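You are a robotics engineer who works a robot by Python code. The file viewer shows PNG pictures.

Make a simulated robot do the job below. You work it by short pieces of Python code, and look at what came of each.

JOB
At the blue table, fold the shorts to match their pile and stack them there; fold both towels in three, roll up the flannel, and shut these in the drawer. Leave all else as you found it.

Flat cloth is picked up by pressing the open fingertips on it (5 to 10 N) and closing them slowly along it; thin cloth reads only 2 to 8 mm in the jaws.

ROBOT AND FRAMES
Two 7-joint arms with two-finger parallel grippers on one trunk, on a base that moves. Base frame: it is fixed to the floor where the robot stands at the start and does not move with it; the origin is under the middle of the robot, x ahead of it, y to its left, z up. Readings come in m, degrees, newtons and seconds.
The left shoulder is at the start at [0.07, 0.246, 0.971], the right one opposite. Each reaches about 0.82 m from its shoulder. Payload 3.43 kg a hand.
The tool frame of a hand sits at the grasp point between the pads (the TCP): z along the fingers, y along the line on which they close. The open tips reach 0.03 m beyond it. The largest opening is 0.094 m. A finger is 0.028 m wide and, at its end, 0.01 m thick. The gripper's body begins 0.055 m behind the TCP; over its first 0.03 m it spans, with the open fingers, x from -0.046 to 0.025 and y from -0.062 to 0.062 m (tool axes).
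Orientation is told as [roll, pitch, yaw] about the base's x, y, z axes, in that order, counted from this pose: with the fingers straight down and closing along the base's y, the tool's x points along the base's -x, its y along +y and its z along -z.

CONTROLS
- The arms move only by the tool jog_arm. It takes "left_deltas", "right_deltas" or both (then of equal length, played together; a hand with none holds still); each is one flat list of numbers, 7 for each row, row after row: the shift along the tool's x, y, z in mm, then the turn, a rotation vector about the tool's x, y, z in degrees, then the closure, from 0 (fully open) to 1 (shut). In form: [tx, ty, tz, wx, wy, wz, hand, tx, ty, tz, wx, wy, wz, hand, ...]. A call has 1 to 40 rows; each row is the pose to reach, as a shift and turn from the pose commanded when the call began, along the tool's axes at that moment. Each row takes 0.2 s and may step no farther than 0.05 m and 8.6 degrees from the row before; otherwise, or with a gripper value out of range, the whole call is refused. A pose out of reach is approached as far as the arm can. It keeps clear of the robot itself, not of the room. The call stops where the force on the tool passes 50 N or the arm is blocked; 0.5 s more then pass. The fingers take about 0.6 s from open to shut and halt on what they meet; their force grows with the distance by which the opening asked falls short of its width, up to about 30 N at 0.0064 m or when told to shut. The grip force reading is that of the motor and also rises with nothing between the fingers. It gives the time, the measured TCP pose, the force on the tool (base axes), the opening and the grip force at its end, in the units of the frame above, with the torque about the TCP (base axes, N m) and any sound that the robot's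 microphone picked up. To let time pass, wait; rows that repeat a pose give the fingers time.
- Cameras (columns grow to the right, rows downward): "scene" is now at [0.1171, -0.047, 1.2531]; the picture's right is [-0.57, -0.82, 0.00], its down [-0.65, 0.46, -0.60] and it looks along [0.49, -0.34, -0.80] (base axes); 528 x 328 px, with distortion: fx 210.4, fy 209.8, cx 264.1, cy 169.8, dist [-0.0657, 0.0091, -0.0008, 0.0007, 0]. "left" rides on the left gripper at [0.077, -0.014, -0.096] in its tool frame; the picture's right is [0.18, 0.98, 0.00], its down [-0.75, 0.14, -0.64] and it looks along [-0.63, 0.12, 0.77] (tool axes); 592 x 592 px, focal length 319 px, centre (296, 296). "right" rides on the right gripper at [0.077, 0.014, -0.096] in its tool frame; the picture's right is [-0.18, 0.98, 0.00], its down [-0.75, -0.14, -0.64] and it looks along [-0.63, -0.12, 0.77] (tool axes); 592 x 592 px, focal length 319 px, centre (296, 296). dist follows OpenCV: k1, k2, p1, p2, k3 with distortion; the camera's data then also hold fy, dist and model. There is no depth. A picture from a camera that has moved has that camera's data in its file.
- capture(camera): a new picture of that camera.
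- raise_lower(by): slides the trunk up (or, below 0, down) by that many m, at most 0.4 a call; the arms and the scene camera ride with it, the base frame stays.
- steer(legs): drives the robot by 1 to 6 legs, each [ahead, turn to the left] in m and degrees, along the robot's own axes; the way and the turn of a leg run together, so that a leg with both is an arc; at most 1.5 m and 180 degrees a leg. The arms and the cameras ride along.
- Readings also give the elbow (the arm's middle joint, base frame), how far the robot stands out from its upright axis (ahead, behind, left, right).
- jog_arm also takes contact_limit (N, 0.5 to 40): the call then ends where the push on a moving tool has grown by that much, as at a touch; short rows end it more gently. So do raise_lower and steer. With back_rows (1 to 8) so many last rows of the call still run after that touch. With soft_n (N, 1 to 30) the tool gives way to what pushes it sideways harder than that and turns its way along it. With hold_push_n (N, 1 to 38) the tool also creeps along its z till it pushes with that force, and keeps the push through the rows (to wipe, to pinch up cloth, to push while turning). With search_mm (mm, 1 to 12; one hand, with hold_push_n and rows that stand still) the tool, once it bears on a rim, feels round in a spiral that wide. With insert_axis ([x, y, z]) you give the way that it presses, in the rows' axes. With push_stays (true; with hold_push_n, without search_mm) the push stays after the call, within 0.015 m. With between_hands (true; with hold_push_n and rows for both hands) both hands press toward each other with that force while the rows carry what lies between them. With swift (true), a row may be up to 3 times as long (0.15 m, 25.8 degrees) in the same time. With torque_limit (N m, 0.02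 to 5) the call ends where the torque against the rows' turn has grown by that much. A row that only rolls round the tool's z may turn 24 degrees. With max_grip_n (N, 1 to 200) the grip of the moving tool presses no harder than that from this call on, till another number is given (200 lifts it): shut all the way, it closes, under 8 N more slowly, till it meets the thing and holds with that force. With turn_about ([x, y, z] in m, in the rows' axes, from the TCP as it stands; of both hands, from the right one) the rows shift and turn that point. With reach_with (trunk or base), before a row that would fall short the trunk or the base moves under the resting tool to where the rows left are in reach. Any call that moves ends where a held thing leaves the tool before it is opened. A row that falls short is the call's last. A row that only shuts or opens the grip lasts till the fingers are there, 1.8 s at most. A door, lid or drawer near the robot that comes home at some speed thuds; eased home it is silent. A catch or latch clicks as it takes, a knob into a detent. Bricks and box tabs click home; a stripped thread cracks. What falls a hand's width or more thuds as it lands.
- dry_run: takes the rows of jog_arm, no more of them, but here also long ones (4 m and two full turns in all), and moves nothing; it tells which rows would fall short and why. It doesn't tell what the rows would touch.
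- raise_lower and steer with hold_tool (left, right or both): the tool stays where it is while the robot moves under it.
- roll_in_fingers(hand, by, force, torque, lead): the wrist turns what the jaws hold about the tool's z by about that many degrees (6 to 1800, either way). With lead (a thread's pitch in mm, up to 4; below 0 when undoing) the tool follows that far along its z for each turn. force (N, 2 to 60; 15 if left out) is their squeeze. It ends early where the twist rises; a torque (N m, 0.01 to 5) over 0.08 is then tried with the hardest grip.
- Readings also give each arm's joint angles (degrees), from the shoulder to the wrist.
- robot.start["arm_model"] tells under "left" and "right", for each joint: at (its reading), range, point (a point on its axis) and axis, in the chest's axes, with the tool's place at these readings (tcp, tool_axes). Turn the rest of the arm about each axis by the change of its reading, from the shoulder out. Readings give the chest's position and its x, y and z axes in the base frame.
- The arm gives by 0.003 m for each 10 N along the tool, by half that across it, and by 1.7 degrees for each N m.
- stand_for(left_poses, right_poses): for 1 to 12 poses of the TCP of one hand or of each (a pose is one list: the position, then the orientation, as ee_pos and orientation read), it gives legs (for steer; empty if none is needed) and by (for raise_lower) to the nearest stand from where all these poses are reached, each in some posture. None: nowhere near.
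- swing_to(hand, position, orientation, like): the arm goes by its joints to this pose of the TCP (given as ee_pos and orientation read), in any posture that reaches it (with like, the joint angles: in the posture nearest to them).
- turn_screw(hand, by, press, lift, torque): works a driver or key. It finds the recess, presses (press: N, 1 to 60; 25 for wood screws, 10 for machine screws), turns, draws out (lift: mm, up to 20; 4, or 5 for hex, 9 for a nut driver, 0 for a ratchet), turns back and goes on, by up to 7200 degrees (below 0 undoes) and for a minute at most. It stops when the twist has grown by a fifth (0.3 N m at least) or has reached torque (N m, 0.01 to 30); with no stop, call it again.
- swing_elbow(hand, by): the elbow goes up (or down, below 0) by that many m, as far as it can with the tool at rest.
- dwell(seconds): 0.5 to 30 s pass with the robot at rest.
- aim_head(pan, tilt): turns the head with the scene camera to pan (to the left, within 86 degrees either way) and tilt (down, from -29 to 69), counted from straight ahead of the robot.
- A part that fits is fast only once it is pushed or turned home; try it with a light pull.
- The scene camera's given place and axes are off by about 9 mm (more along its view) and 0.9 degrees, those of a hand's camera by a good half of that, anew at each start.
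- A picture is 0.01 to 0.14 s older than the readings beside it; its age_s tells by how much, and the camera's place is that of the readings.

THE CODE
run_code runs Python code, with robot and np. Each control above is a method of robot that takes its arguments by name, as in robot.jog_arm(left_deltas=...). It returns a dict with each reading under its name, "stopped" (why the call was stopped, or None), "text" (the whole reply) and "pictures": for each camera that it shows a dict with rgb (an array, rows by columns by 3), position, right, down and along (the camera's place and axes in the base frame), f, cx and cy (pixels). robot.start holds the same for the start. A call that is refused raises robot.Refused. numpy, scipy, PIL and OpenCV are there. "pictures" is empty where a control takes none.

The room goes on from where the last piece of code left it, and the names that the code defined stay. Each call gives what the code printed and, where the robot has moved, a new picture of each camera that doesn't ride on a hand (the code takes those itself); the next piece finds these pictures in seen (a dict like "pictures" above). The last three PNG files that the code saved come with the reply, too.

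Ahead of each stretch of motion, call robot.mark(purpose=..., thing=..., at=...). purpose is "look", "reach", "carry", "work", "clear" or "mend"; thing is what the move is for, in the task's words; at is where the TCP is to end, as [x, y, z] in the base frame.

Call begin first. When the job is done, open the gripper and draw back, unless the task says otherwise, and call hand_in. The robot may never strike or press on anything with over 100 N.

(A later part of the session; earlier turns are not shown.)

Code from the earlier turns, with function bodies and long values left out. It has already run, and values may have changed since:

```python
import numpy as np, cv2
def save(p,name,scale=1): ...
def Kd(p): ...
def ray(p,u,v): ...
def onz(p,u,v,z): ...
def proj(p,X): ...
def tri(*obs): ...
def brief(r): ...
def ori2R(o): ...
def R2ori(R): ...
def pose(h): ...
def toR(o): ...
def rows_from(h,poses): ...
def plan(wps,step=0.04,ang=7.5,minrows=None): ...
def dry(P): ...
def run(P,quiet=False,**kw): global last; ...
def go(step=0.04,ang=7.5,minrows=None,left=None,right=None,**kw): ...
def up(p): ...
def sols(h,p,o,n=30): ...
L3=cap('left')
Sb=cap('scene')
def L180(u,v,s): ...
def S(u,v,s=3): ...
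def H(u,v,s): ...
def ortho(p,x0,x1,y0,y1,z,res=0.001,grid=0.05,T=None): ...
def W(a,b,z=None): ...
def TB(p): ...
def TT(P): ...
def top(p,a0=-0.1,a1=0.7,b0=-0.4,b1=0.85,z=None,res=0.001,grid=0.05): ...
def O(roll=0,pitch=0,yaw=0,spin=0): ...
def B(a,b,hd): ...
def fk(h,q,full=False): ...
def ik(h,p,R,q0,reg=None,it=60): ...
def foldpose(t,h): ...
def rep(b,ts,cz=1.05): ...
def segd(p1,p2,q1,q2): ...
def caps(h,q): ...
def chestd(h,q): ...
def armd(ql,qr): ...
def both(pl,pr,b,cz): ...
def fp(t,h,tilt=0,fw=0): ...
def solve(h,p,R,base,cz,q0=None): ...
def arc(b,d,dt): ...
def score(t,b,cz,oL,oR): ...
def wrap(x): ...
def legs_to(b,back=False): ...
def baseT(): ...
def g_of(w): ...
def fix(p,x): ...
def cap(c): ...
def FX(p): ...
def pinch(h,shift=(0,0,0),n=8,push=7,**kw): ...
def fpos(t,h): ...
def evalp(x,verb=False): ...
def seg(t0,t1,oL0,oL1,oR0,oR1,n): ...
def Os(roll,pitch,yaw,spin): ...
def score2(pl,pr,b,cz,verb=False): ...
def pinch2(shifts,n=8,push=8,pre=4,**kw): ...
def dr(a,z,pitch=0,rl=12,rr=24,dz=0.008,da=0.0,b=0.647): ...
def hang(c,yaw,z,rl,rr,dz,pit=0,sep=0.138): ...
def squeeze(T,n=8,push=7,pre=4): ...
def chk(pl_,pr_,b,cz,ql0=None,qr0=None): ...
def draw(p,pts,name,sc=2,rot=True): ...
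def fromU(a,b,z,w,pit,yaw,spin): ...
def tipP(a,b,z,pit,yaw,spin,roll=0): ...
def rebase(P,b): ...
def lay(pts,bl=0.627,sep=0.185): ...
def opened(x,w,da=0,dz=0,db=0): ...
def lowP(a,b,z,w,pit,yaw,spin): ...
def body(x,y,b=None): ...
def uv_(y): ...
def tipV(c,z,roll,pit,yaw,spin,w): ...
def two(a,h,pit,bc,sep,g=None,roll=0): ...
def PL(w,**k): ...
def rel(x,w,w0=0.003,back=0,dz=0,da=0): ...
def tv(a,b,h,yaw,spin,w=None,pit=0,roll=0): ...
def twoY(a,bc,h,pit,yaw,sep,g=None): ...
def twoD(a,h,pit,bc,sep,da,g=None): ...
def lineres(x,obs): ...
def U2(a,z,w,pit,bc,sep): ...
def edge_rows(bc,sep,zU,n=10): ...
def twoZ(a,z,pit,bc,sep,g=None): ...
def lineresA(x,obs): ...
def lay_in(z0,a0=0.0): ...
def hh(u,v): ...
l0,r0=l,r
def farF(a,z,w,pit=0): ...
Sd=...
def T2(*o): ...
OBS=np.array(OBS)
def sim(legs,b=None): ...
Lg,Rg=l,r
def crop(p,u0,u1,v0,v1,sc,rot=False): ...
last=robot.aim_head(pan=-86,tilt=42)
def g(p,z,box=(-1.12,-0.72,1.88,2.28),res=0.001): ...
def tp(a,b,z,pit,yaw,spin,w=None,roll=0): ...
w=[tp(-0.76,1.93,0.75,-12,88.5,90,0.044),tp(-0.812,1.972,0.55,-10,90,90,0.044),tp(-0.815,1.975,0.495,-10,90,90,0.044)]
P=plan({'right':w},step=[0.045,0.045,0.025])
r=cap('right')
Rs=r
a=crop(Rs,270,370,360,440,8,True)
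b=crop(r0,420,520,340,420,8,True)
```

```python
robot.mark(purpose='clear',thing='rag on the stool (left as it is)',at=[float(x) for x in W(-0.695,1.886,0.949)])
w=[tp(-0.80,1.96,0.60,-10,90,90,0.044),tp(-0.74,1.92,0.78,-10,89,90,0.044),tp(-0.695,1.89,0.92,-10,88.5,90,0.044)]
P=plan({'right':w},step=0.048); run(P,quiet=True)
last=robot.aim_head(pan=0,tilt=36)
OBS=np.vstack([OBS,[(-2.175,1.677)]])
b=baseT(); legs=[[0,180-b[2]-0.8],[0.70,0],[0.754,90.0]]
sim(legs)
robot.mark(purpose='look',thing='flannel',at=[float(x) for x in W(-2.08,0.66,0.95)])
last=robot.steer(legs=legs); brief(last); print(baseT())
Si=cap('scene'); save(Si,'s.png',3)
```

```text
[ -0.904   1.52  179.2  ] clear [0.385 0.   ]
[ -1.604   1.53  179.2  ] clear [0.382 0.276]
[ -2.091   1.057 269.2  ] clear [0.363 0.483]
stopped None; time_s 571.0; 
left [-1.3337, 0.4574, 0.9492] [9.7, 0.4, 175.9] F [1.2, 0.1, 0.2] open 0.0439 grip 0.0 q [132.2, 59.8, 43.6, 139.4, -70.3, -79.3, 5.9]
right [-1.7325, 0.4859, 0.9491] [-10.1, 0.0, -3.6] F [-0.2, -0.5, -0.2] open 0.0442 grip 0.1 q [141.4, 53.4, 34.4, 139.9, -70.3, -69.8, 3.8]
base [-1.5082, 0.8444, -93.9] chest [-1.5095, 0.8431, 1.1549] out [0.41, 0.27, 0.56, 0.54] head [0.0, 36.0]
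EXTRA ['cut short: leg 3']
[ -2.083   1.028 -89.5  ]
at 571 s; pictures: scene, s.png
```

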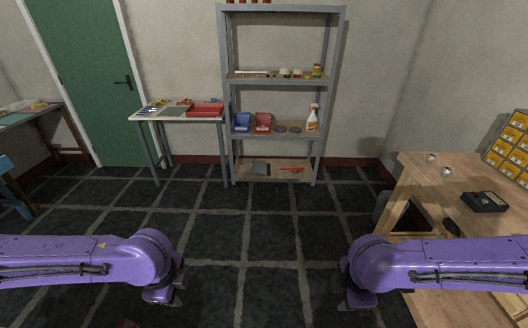

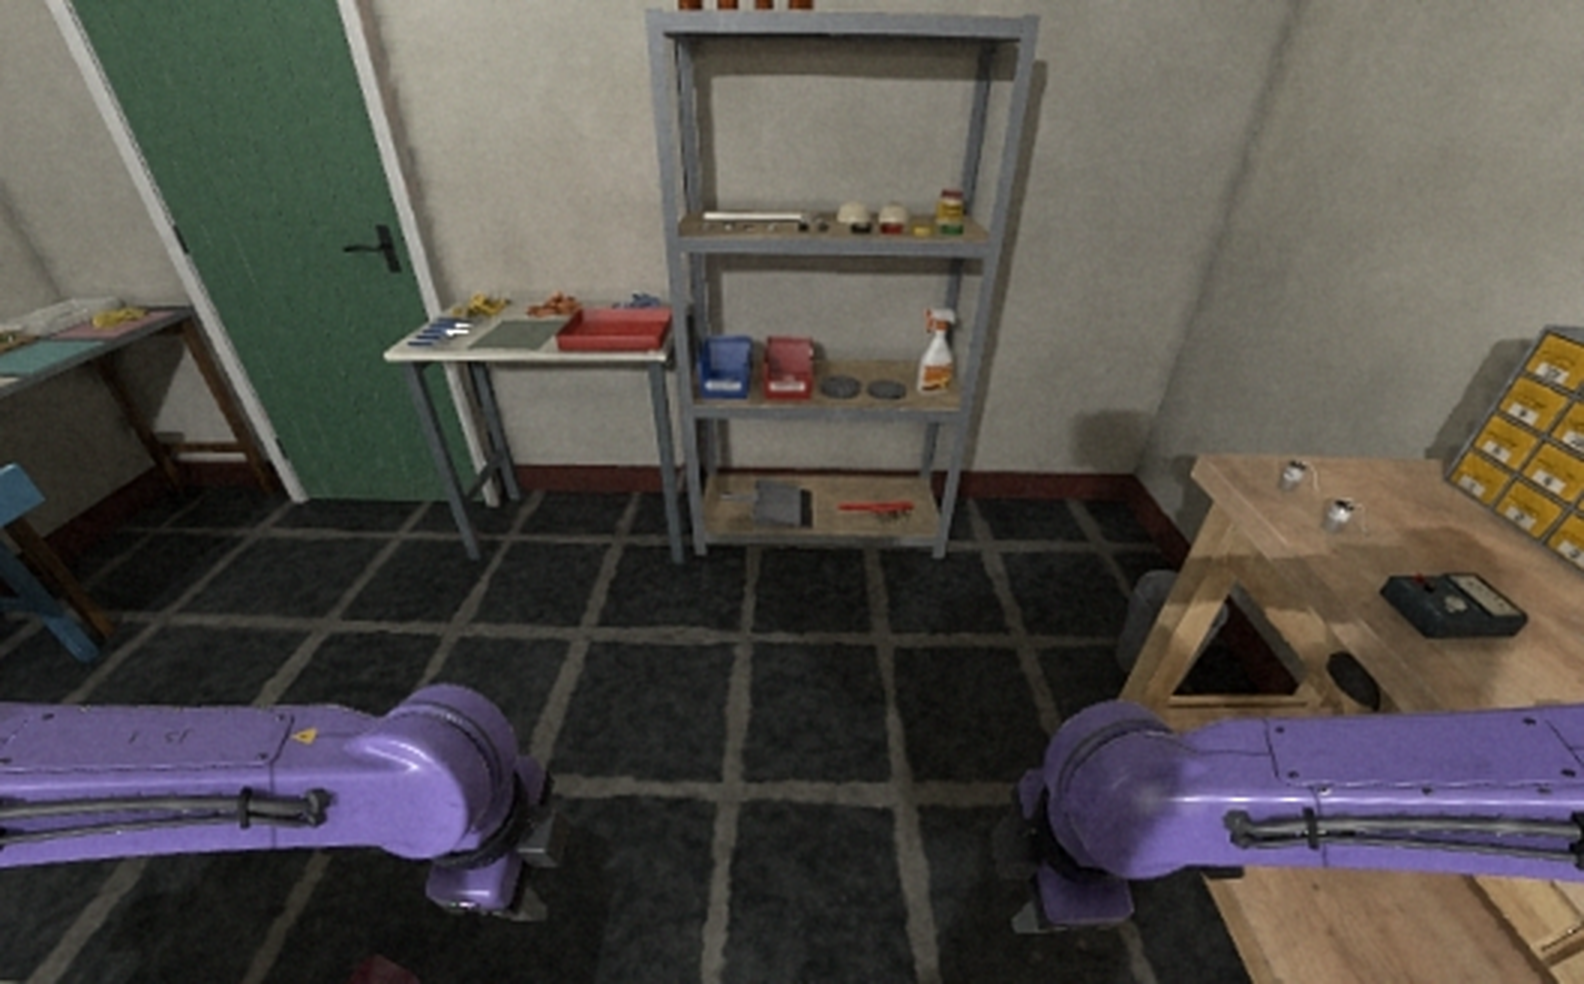

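```python
names=[k for k,v in globals().items() if isinstance(v,dict) and 'rgb' in v and 'position' in v and not k.startswith('_')]
for nm,pt in dict(beige=W(0.2,-0.48),yellow=W(0.2,-1.0)).items():
    out=[]
    for k in names:
        p=globals()[k]; d=pt-np.array(p['position'])
        if d@np.array(p['along'])<=0.3*np.linalg.norm(d): continue
        u,v=proj(p,pt[None])[0]; Hh,Ww=p['rgb'].shape[:2]
        if 0<u<Ww and 0<v<Hh and (Ww!=592 or v<400): out.append((round(np.linalg.norm(d)/p['f']*1000,2),k,int(u),int(v)))
    print(nm,sorted(out)[:10])
save(np.hstack([top(Sd,-0.05,0.7,-1.3,-0.3,res=0.001,grid=0.1),top(Sb,-0.05,0.7,-1.3,-0.7,res=0.001,grid=0.1)]),'t.png')
```

```text
beige [(np.float64(2.15), 'R2', 131, 308), (np.float64(2.15), 'p', 131, 308), (np.float64(3.64), 'S5', 401, 218), (np.float64(3.91), 'S4', 389, 224), (np.float64(3.98), 'S6', 421, 209), (np.float64(4.34), 'psH', 416, 170), (np.float64(4.98), 'psA', 384, 111), (np.float64(5.01), 'S0', 341, 69), (np.float64(5.12), 'ps', 371, 101), (np.float64(5.13), 'Sd', 371, 101)]
yellow [(np.float64(6.55), 'psA', 494, 115), (np.float64(6.59), 'Sd', 478, 105), (np.float64(6.59), 'ps', 478, 105), (np.float64(6.59), 's', 478, 105), (np.float64(6.98), 'S0', 412, 46), (np.float64(7.38), 'Sb', 219, 147), (np.float64(14.44), 'Si', 39, 110)]
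at 571 s; pictures: t.png
```

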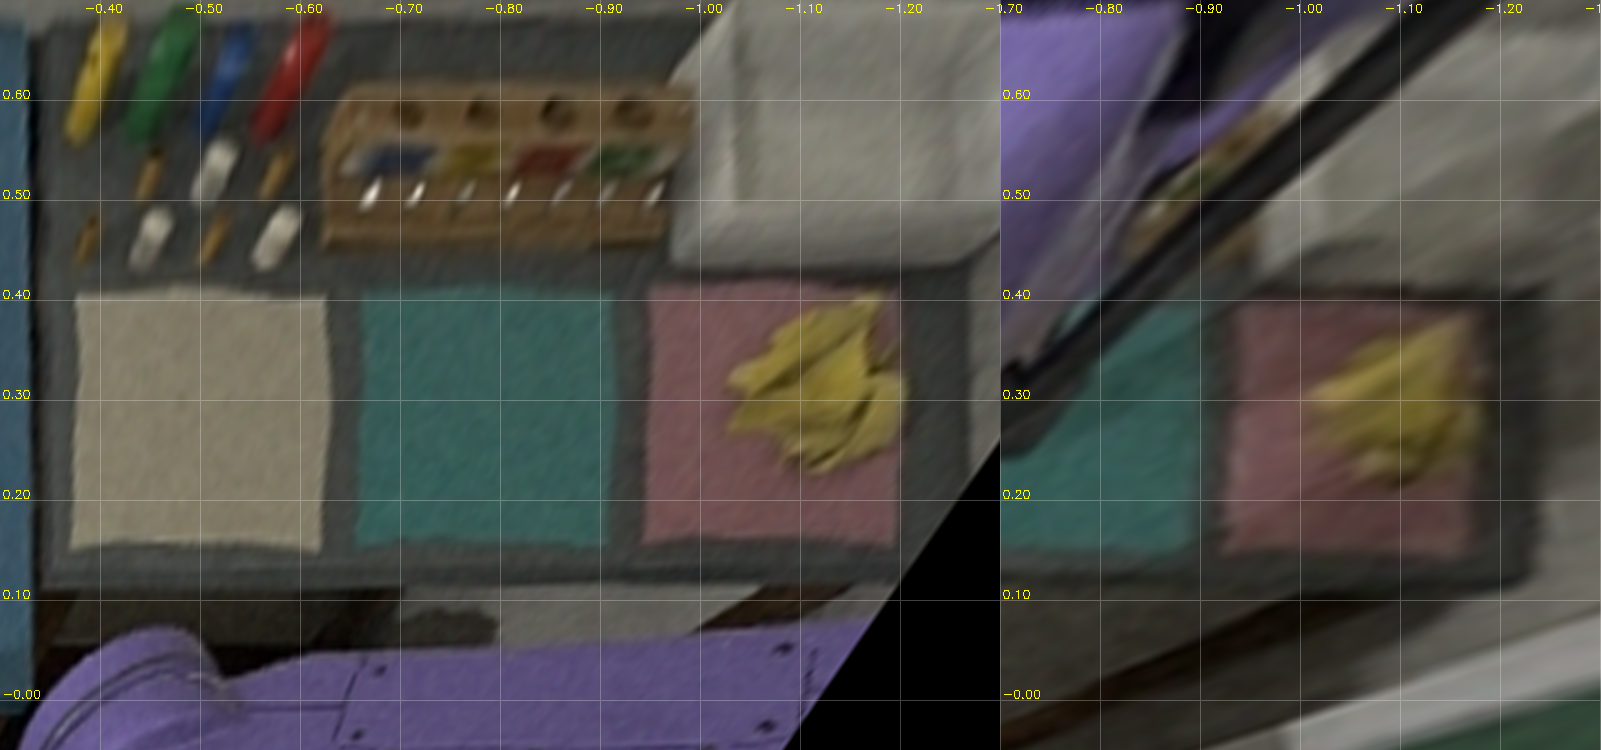

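```python
for nm,(p,u,v) in dict(door1=(Si,300,500),door2=(Si,495,505),door3=(Sb,760,648),door4=(Sb,1030,700),door5=(Sd,1272,630),gl1=(Si,275,495),gl2=(Si,105,640),bl=(Si,88,660),wl1=(Si,473,558),wl2=(Si,678,560),wl1b=(Sb,1066,808),gl1b=(Sb,718,628)).items():
    print(nm,TB(onz(p,*S(u,v),0)).round(3))
print('handle',T2((Si,345,249),(Sb,1035,382)),'white corner',T2((Si,386,354),(Sb,1153,586)),'yellow',T2((Si,118,316),(Sb,643,420),(Sd,1470,270)))
print('grey corner',T2((Si,193,309),(Sb,724,407)))
```

```text
door1 [ 0.033 -1.188  0.   ]
door2 [-0.834 -1.183  0.   ]
door3 [ 0.014 -1.133  0.   ]
door4 [-0.83  -1.127  0.   ]
door5 [-0.012 -1.182  0.   ]
gl1 [ 0.174 -1.221  0.   ]
gl2 [ 0.171 -0.37   0.   ]
bl [ 0.15  -0.285  0.   ]
wl1 [-0.892 -0.843  0.   ]
wl2 [-1.648 -0.862  0.   ]
wl1b [-0.907 -0.791  0.   ]
gl1b [ 0.177 -1.183 -0.   ]
handle (array([-0.63 , -1.113,  1.015]), array([0.013, 0.013])) white corner (array([-0.874, -0.786,  0.786]), array([0.02, 0.02])) yellow (array([ 0.278, -1.08 ,  0.826]), array([0.01 , 0.011, 0.006]))
grey corner (array([ 0.113, -1.219,  0.808]), array([0.003, 0.003]))
at 571 s; pictures: none, as the robot has not moved
```

```python
OBS=np.vstack([OBS,[(-0.31,-0.19),(-0.345,0.01),(0.15,-0.285),(0.17,-0.37),(-0.89,-0.83)]])
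legs=[[0.39,0],[0.541,64.6],[1.15,0]]
e=sim(legs)
robot.mark(purpose='look',thing='flannel',at=[float(x) for x in W(-0.4,-0.4,0.95)])
last=robot.steer(legs=legs); brief(last); print(baseT())
Sj=cap('scene'); save(Sj,'s.png',3)
```

```text
[ -2.08    0.638 -89.5  ] clear [0.41  0.966]
[ -1.802   0.207 -24.9  ] clear [0.41 0.  ]
[ -0.759  -0.278 -24.9  ] clear [0.442 0.   ]
stopped None; time_s 581.9; 
left [0.1422, -0.5427, 0.9495] [9.7, 0.4, -118.6] F [0.4, 1.1, 0.3] open 0.0439 grip 0.2 q [132.3, 59.7, 43.5, 139.4, -70.4, -79.2, 5.9]
right [-0.049, -0.8938, 0.9496] [-10.2, 0.0, 61.9] F [0.7, -0.4, 0.7] open 0.0442 grip 0.1 q [141.5, 53.3, 34.3, 139.9, -70.2, -69.8, 3.7]
base [-0.278, -0.5376, -28.8] chest [-0.2818, -0.5426, 1.1549] out [0.41, 0.27, 0.56, 0.54] head [0.0, 36.0]
EXTRA ['cut short: leg 2']
[ -0.751  -0.256 -24.4  ]
at 582 s; pictures: scene, s.png
```

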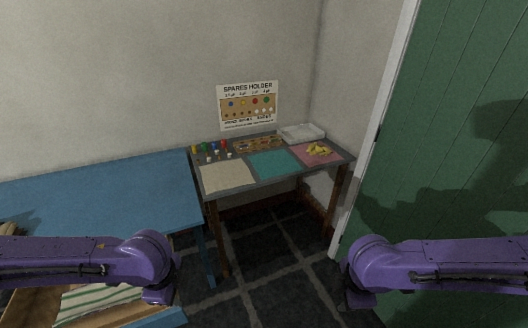

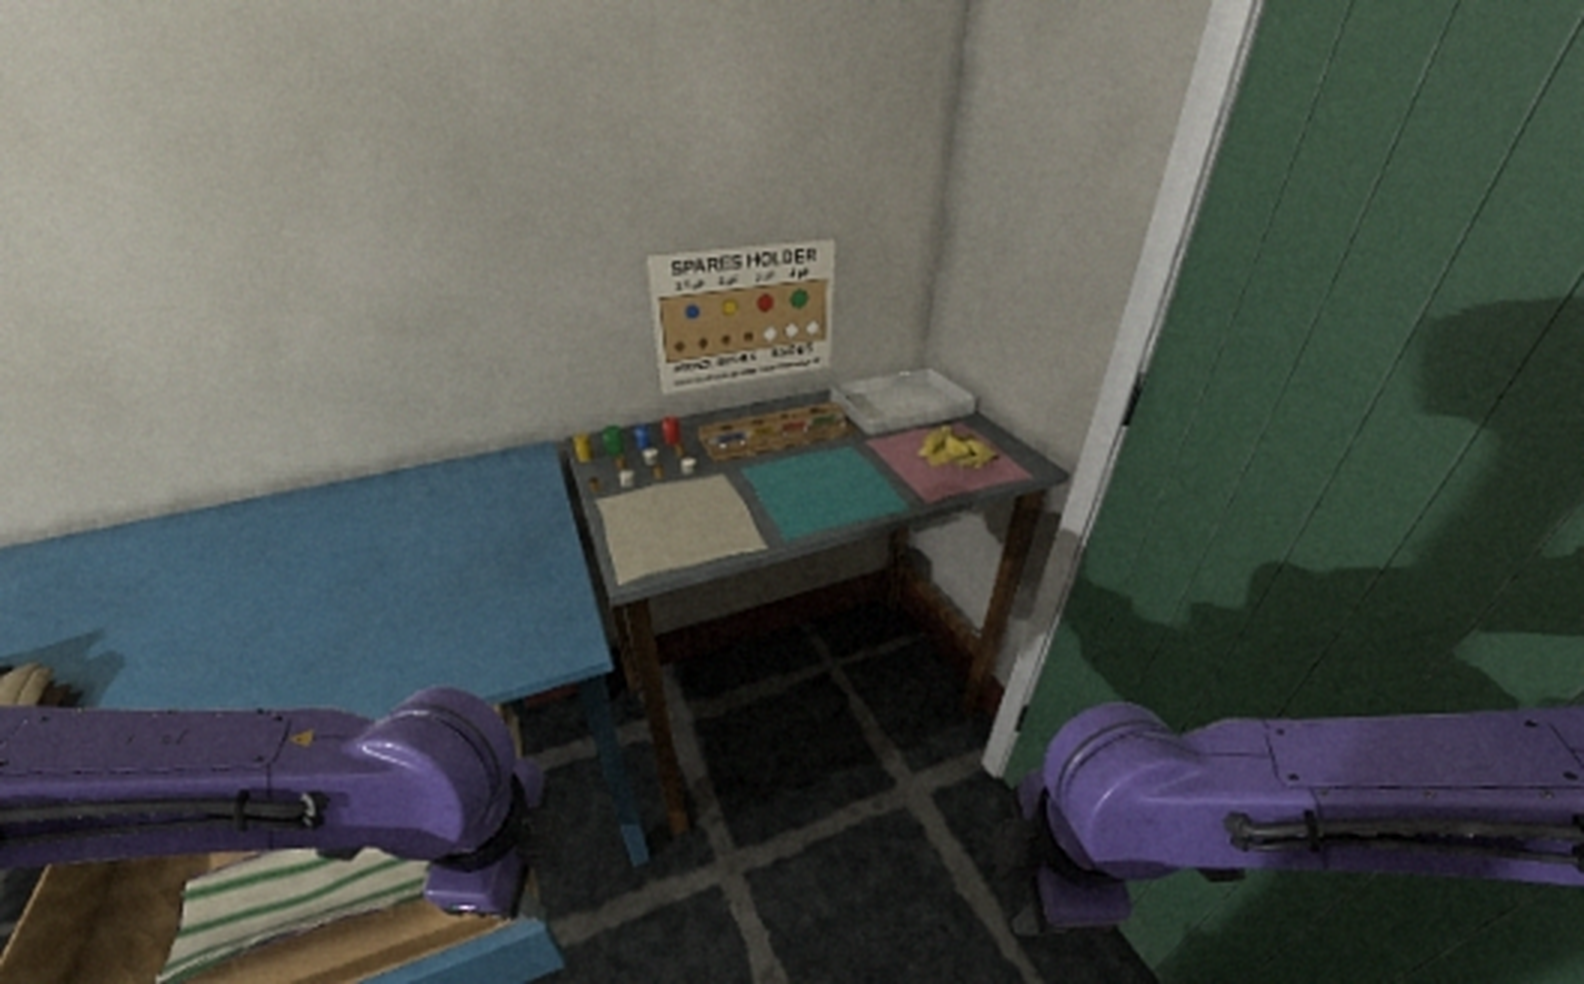

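```python
bS=(-0.16,-0.583,-48.4)
goal=tp(0.245,-1.04,0.93,-22,-48.4,90,0.06)
Pg=rebase([goal],bS)
P=plan({'right':Pg},step=0.045); d=dry(P)
robot.mark(purpose='look',thing='yellow cloth on the grey table (is it the flannel?)',at=[float(x) for x in goal[0]])
if 'short' not in d['text']:
    run(P); print(last['right_elbow'])
    out=last['stands out']
    b=baseT(); legs=[[0.42,0],[0.26,-24.0]]; sim(legs)
    if out[3]<0.48:
        last=robot.steer(legs=legs); brief(last); print(baseT())
        r=cap('right'); Ry=r; save(up(r),'h.png',2); Sk=cap('scene')
```

```text
DRY 7 rows: every row is in reach
stopped None; time_s 583.8; 
left [0.1431, -0.5425, 0.9493] [9.7, 0.4, -118.7] F [0.5, 0.7, 0.0] open 0.0439 grip 0.0 q [132.4, 59.9, 43.4, 139.4, -70.4, -79.3, 5.8]
right [0.2478, -0.8268, 0.9572] [-21.7, 0.3, 61.3] F [-0.5, -1.3, -0.2] open 0.0602 grip 0.0 q [113.2, 5.4, 55.0, 77.8, -61.8, -66.7, -2.8]
base [-0.278, -0.5376, -28.8] chest [-0.2809, -0.5424, 1.155] out [0.65, 0.27, 0.56, 0.32] head [0.0, 36.0]
EXTRA ["right joints allow a turn about the tool's z of: [200.0, -170.0]"]
[-0.098, -0.926, 1.254]
[ -0.368  -0.429 -24.4  ] clear [0.242 0.897]
[ -0.16   -0.583 -48.4  ] clear [0.246 0.   ]
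stopped None; time_s 588.3; 
left [0.6776, -1.0854, 0.9488] [9.6, 0.4, -142.6] F [0.5, 1.0, -0.3] open 0.0439 grip 0.1 q [132.3, 59.8, 43.4, 139.3, -70.4, -79.1, 5.8]
right [0.6575, -1.388, 0.9562] [-21.8, -0.2, 37.0] F [-0.7, -0.1, -0.1] open 0.0602 grip 0.1 q [113.4, 5.7, 54.8, 78.3, -62.1, -66.0, -2.2]
base [0.2888, -0.9163, -52.3] chest [0.2902, -0.9134, 1.155] out [0.65, 0.27, 0.56, 0.33] head [0.0, 36.0]
[ -0.156  -0.59  -47.9  ]
at 588 s; pictures: scene, h.png
```

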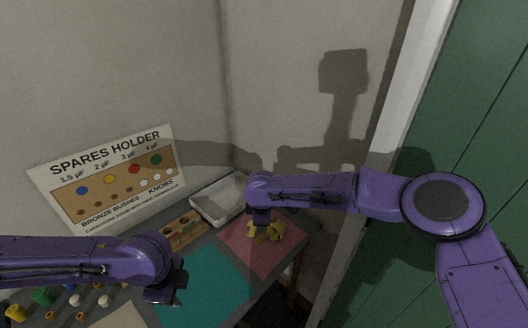

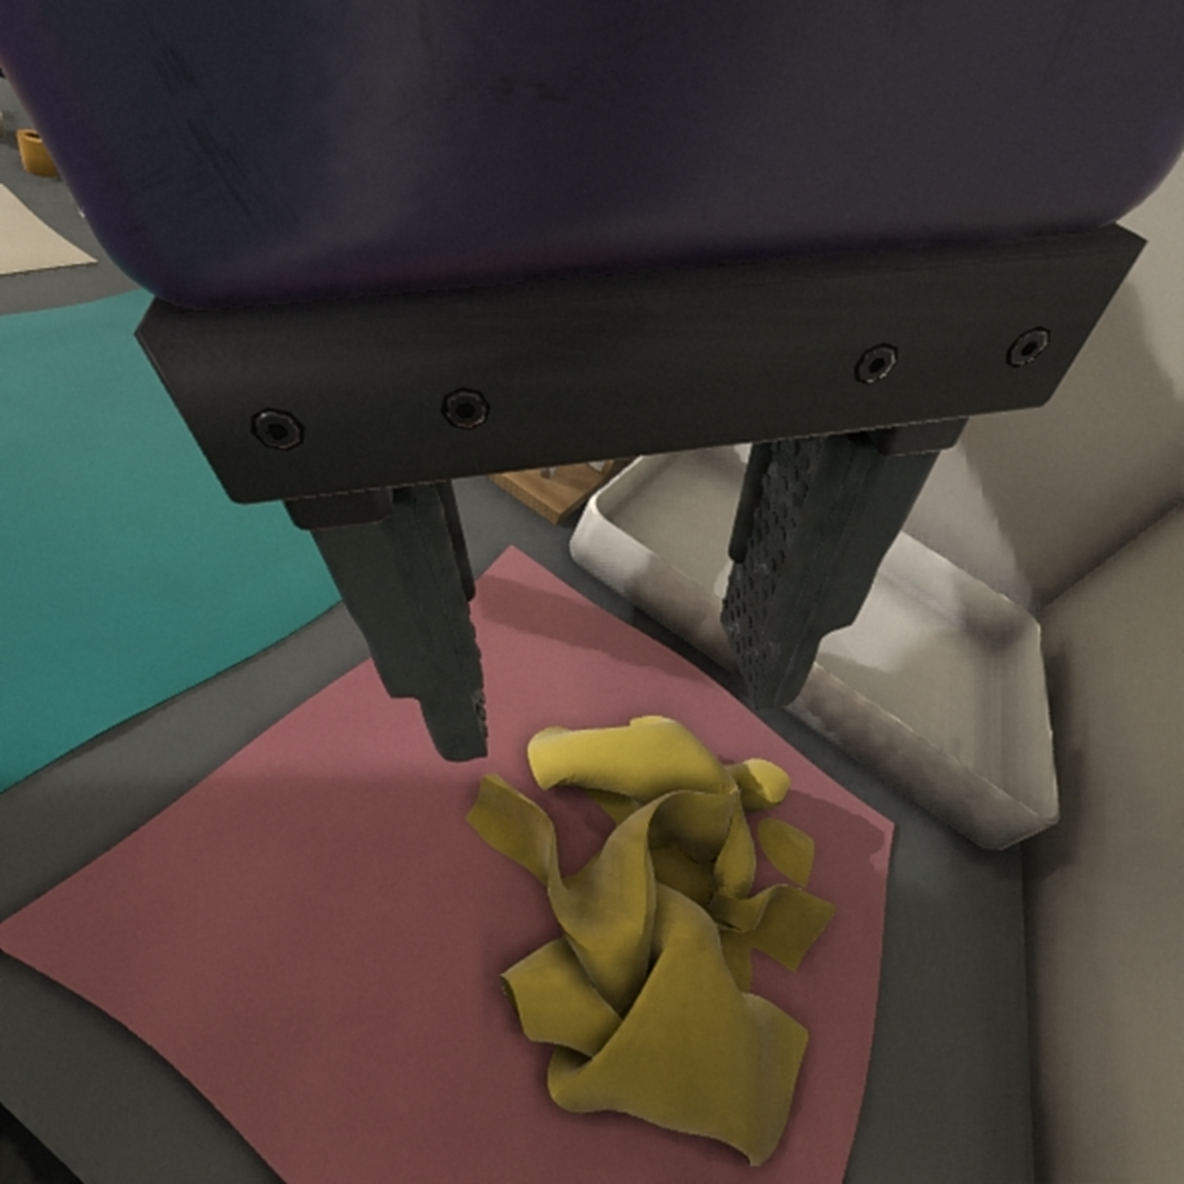

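```python
a=crop(Ry,220,430,345,592,5,True).astype(np.float32); a=np.clip(255*(a/255)**0.8*1.25,0,255).astype(np.uint8)
save(a,'a.png')
save(top(Ry,0.1,0.45,-1.27,-0.9,z=0.812,res=0.0004,grid=0.05),'t.png')
save(Sk['rgb'][170:290,200:330],'s.png',8)
```

```text
at 588 s; pictures: a.png, t.png, s.png
```

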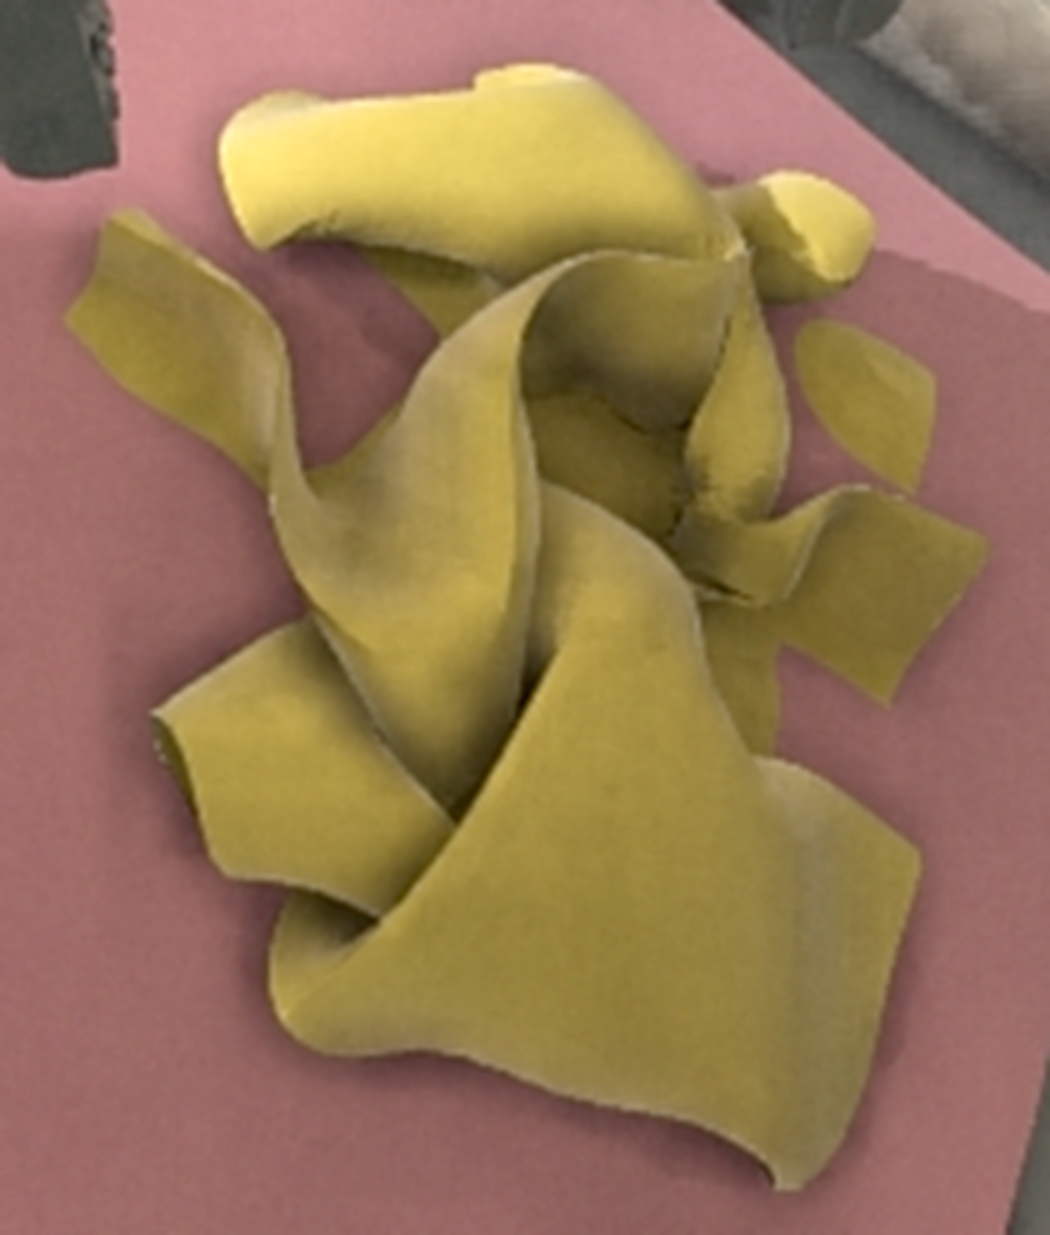

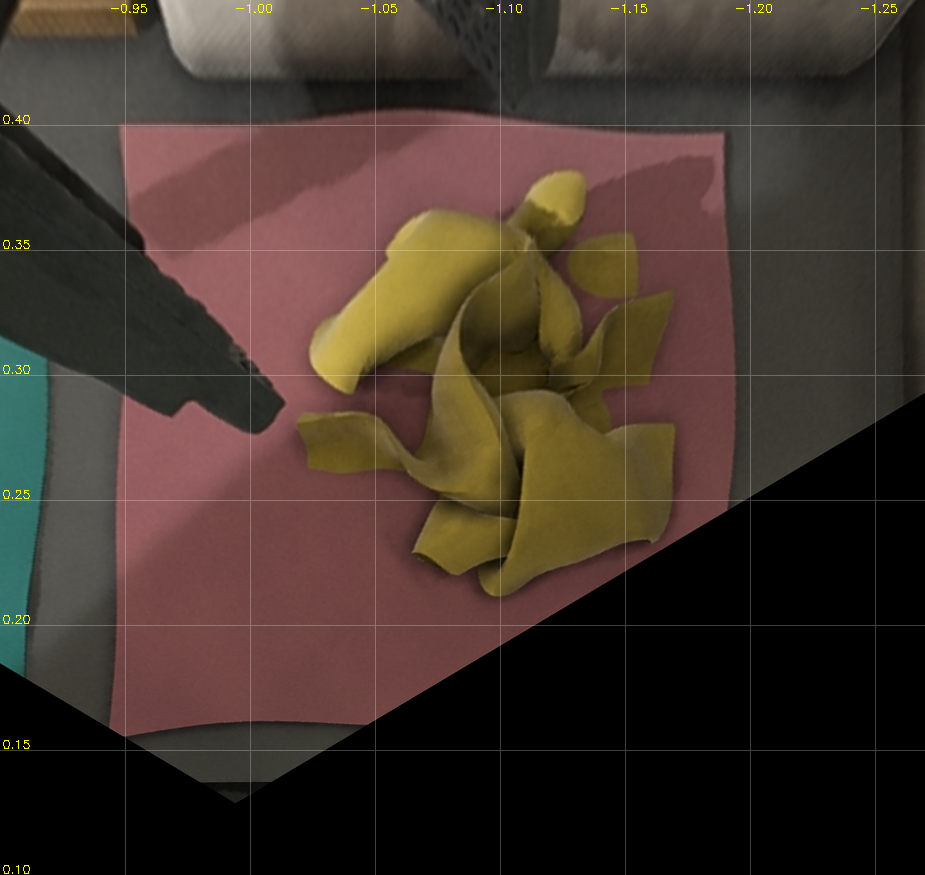

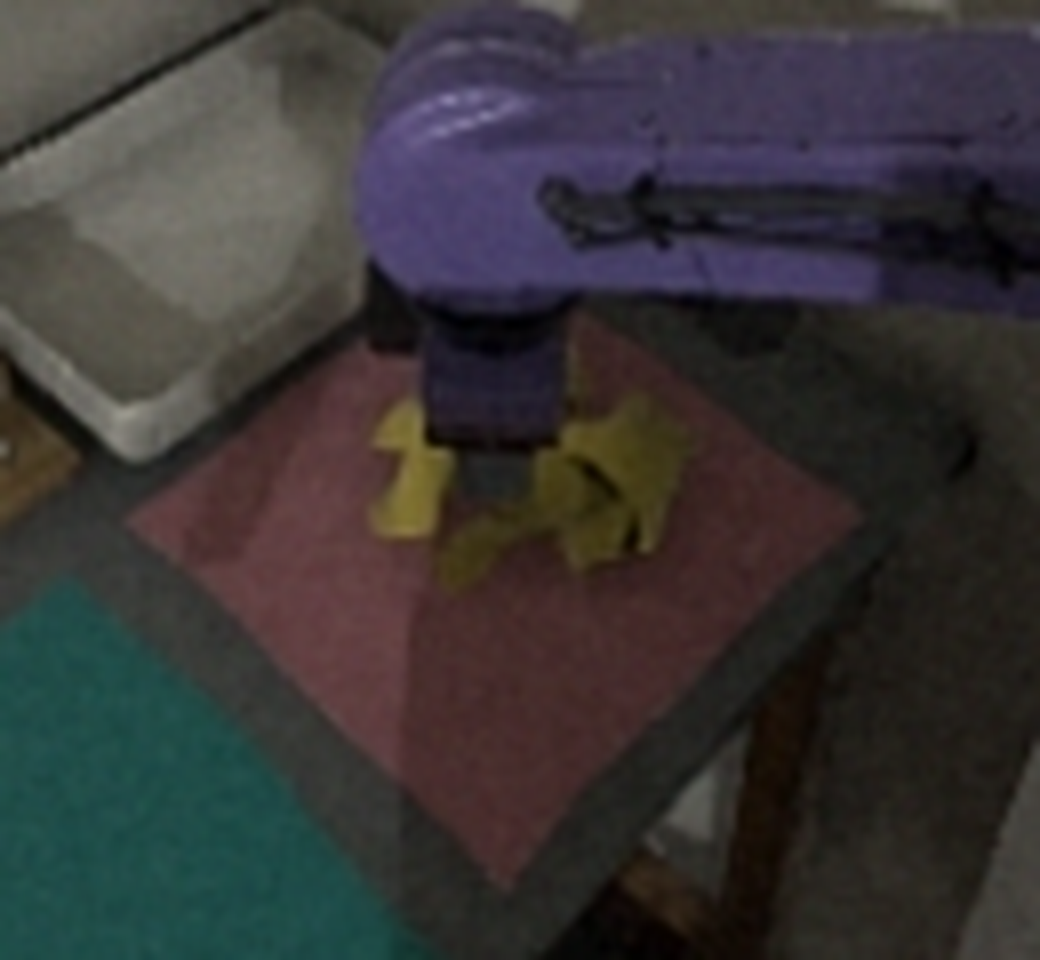

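```python
robot.mark(purpose='reach',thing='flannel',at=[float(x) for x in W(0.33,-1.09,0.86)])
P=plan({'right':[tp(0.305,-1.075,0.895,-26,-48,90,0.045)]},step=0.03); d=dry(P)
if 'short' not in d['text']:
    run(P); r=cap('right'); Ry2=r
    a=crop(Ry2,120,440,290,592,4,True).astype(np.float32); a=np.clip(255*(a/255)**0.8*1.25,0,255).astype(np.uint8)
    save(a,'a.png')
```

```text
DRY 3 rows: every row is in reach
stopped None; time_s 589.5; 
left [0.6771, -1.0844, 0.9493] [9.7, 0.4, -142.6] F [0.7, 1.0, -0.2] open 0.0439 grip 0.0 q [132.3, 59.7, 43.4, 139.3, -70.4, -79.1, 5.8]
right [0.7023, -1.4241, 0.9225] [-25.9, 0.0, 37.4] F [-0.5, -0.3, 0.6] open 0.0452 grip 0.1 q [104.1, -2.1, 53.1, 59.7, -64.9, -61.8, -10.1]
base [0.2888, -0.9163, -52.3] chest [0.2895, -0.9121, 1.155] out [0.7, 0.27, 0.56, 0.31] head [0.0, 36.0]
EXTRA ["right joints allow a turn about the tool's z of: [200.0, -160.0]"]
at 589 s; pictures: scene, a.png
```

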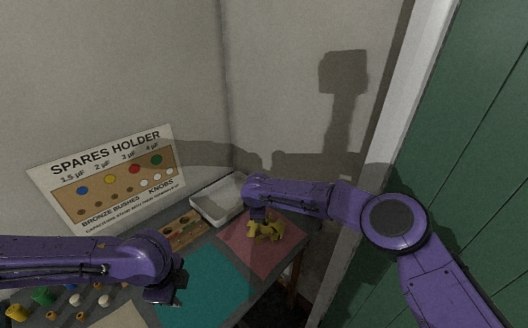

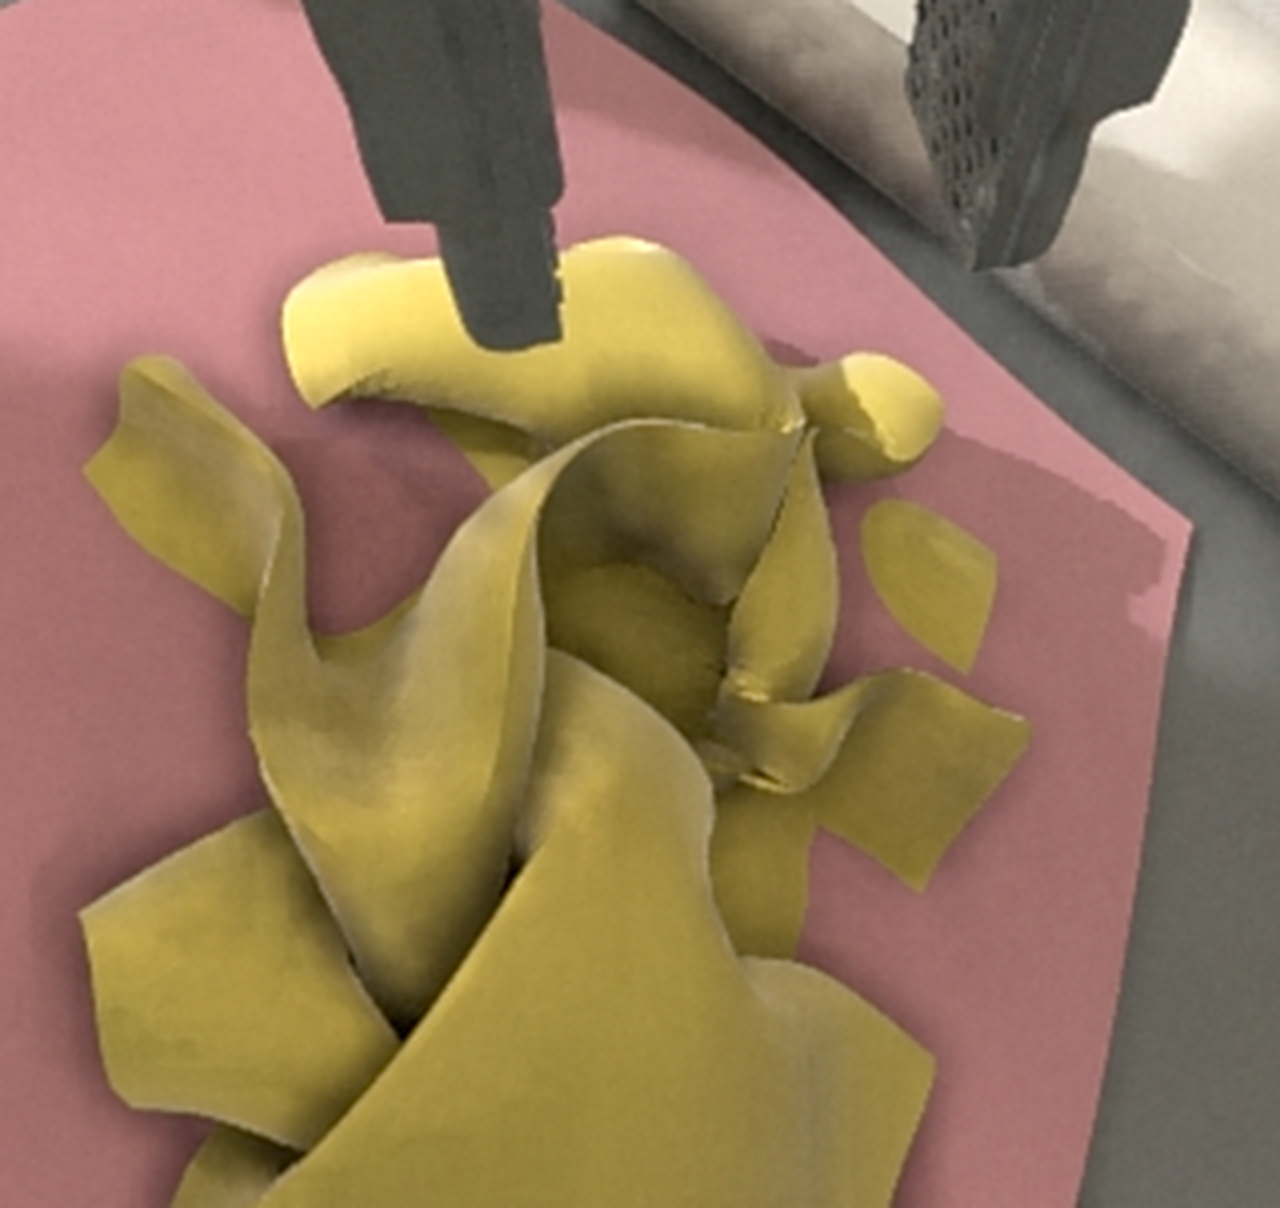

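```python
def c1(u,v): return 591-(220+(u+0.5)/5-0.5),591-(345+(v+0.5)/5-0.5)
def c2(u,v): return 591-(120+(u+0.5)/4-0.5),591-(290+(v+0.5)/4-0.5)
F={'peak':((742,250),(802,425)),'ridge':((523,340),(540,530)),'ridgetop':((610,252),(640,420)),'flaptop':((545,485),(552,650)),'rightcorner':((990,545),(1030,728)),'rc2':((890,705),(920,890)),'flapR':((920,857),(935,1062)),'left':((152,714),(80,914)),'tab':((66,320),(84,468)),'hump':((262,248),(316,408)),'island':((915,492),(968,674)),'V':((455,822),(402,1040))}
for k,(p1,p2) in F.items():
    X,e=tri((Ry,*c1(*p1)),(Ry2,*c2(*p2))); print(k,TB(X).round(3),np.round(e[0],4))
X,e=tri((Ry,*H(895,825,2)),(Ry2,*c2(1194,524))); print('pink corner',TB(X),e)
save(np.hstack([crop(Lg,0,200,480,592,4,True),crop(L3,270,470,230,342,4,True)]),'a.png')
```

```text
peak [ 0.332 -1.105  0.837] 0.0001
ridge [ 0.283 -1.079  0.849] 0.0014
ridgetop [ 0.298 -1.081  0.859] 0.0001
flaptop [ 0.275 -1.091  0.84 ] 0.0008
rightcorner [ 0.324 -1.163  0.823] 0.0002
rc2 [ 0.3   -1.162  0.807] 0.0002
flapR [ 0.279 -1.169  0.813] 0.0
left [ 0.228 -1.065  0.816] 0.0001
tab [ 0.266 -1.023  0.806] 0.0002
hump [ 0.296 -1.041  0.807] 0.0002
island [ 0.337 -1.158  0.806] 0.0001
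V [ 0.236 -1.102  0.828] 0.0002
pink corner [ 0.406 -1.195  0.803] [0.0004020479532911889, 0.0004020479532912061]
at 589 s; pictures: a.png
```

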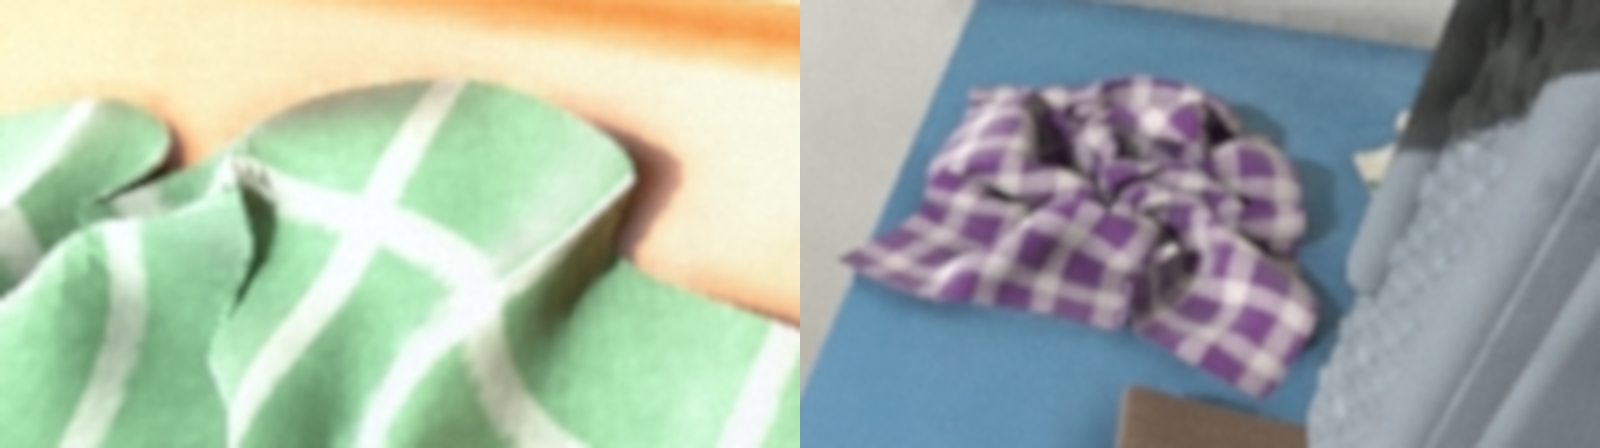

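```python
robot.mark(purpose='reach',thing='flannel',at=[float(x) for x in W(0.282,-1.074,0.863)])
w=[tp(0.287,-1.079,0.868,-20,-52,90,0.042),tp(0.289,-1.082,0.836,-18,-54,90,0.042)]
P=plan({'right':w},step=0.012); d=dry(P)
if 'short' not in d['text']:
    run(P,contact_limit=4); r=cap('right'); Ry3=r
    a=crop(Ry3,100,500,250,592,3,True).astype(np.float32); a=np.clip(255*(a/255)**0.8*1.25,0,255).astype(np.uint8)
    save(a,'a.png')
```

```text
DRY 6 rows: every row is in reach
stopped None; time_s 592.6; 
left [0.6772, -1.0845, 0.9493] [9.7, 0.4, -142.6] F [0.5, 1.1, -0.1] open 0.0439 grip 0.1 q [132.3, 59.7, 43.4, 139.3, -70.4, -79.1, 5.8]
right [0.6904, -1.4325, 0.8651] [-18.3, 0.3, 32.0] F [-1.0, -0.1, 0.5] open 0.0422 grip 0.1 q [94.7, -4.8, 53.8, 47.8, -59.0, -66.7, -13.2]
base [0.2888, -0.9163, -52.3] chest [0.2896, -0.9121, 1.155] out [0.7, 0.27, 0.56, 0.31] head [0.0, 36.0]
EXTRA ["right joints allow a turn about the tool's z of: [200.0, -160.0]"]
at 593 s; pictures: scene, a.png
```

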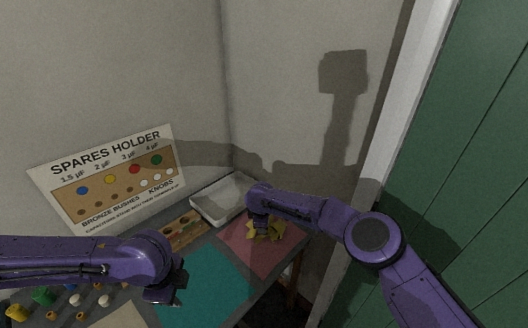

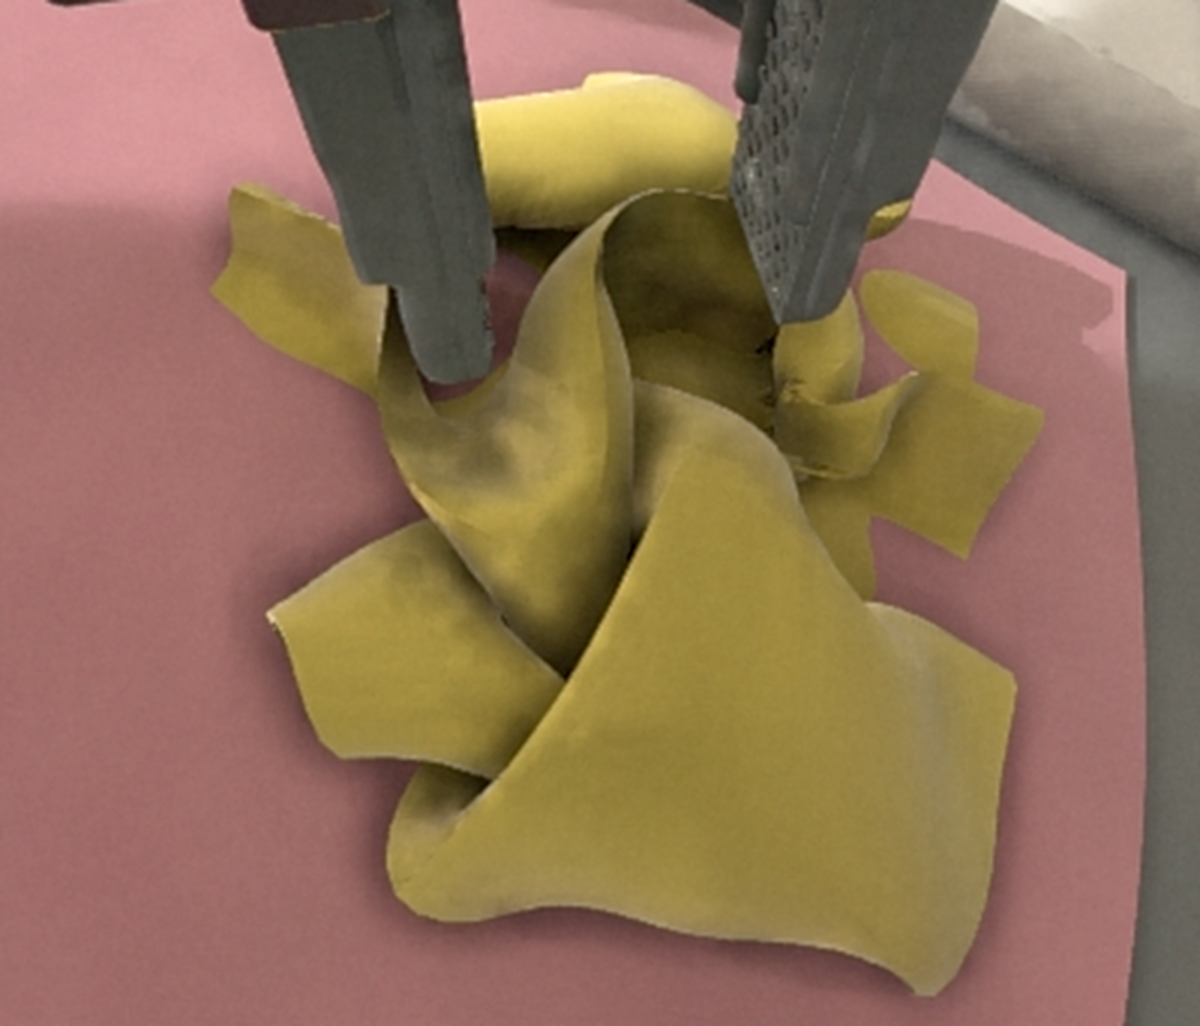

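```python
P=plan({'right':[(None,None,1.0),(None,None,1.0)]},minrows=[5,1])
run(P); r=cap('right'); Ry4=r
a=crop(Ry4,100,500,250,592,3,True).astype(np.float32); a=np.clip(255*(a/255)**0.8*1.25,0,255).astype(np.uint8)
save(a,'a.png')
```

```text
stopped None; time_s 594.6; 
left [0.6772, -1.0844, 0.9492] [9.7, 0.3, -142.6] F [0.6, 1.0, -0.2] open 0.0439 grip 0.0 q [132.3, 59.7, 43.4, 139.3, -70.4, -79.1, 5.8]
right [0.691, -1.4326, 0.8646] [-18.2, -0.2, 31.5] F [-0.2, -0.4, 0.0] open 0.002 grip 26.7 q [94.6, -4.8, 53.7, 47.6, -58.7, -66.4, -13.0]
base [0.2888, -0.9163, -52.3] chest [0.2897, -0.9121, 1.155] out [0.69, 0.27, 0.56, 0.31] head [0.0, 36.0]
EXTRA ['left_mean force: [0.71, 1.01, -0.25]', 'right_mean force: [-0.31, -0.44, 0.52]', "right joints allow a turn about the tool's z of: [200.0, -160.0]"]
at 595 s; pictures: scene, a.png
```

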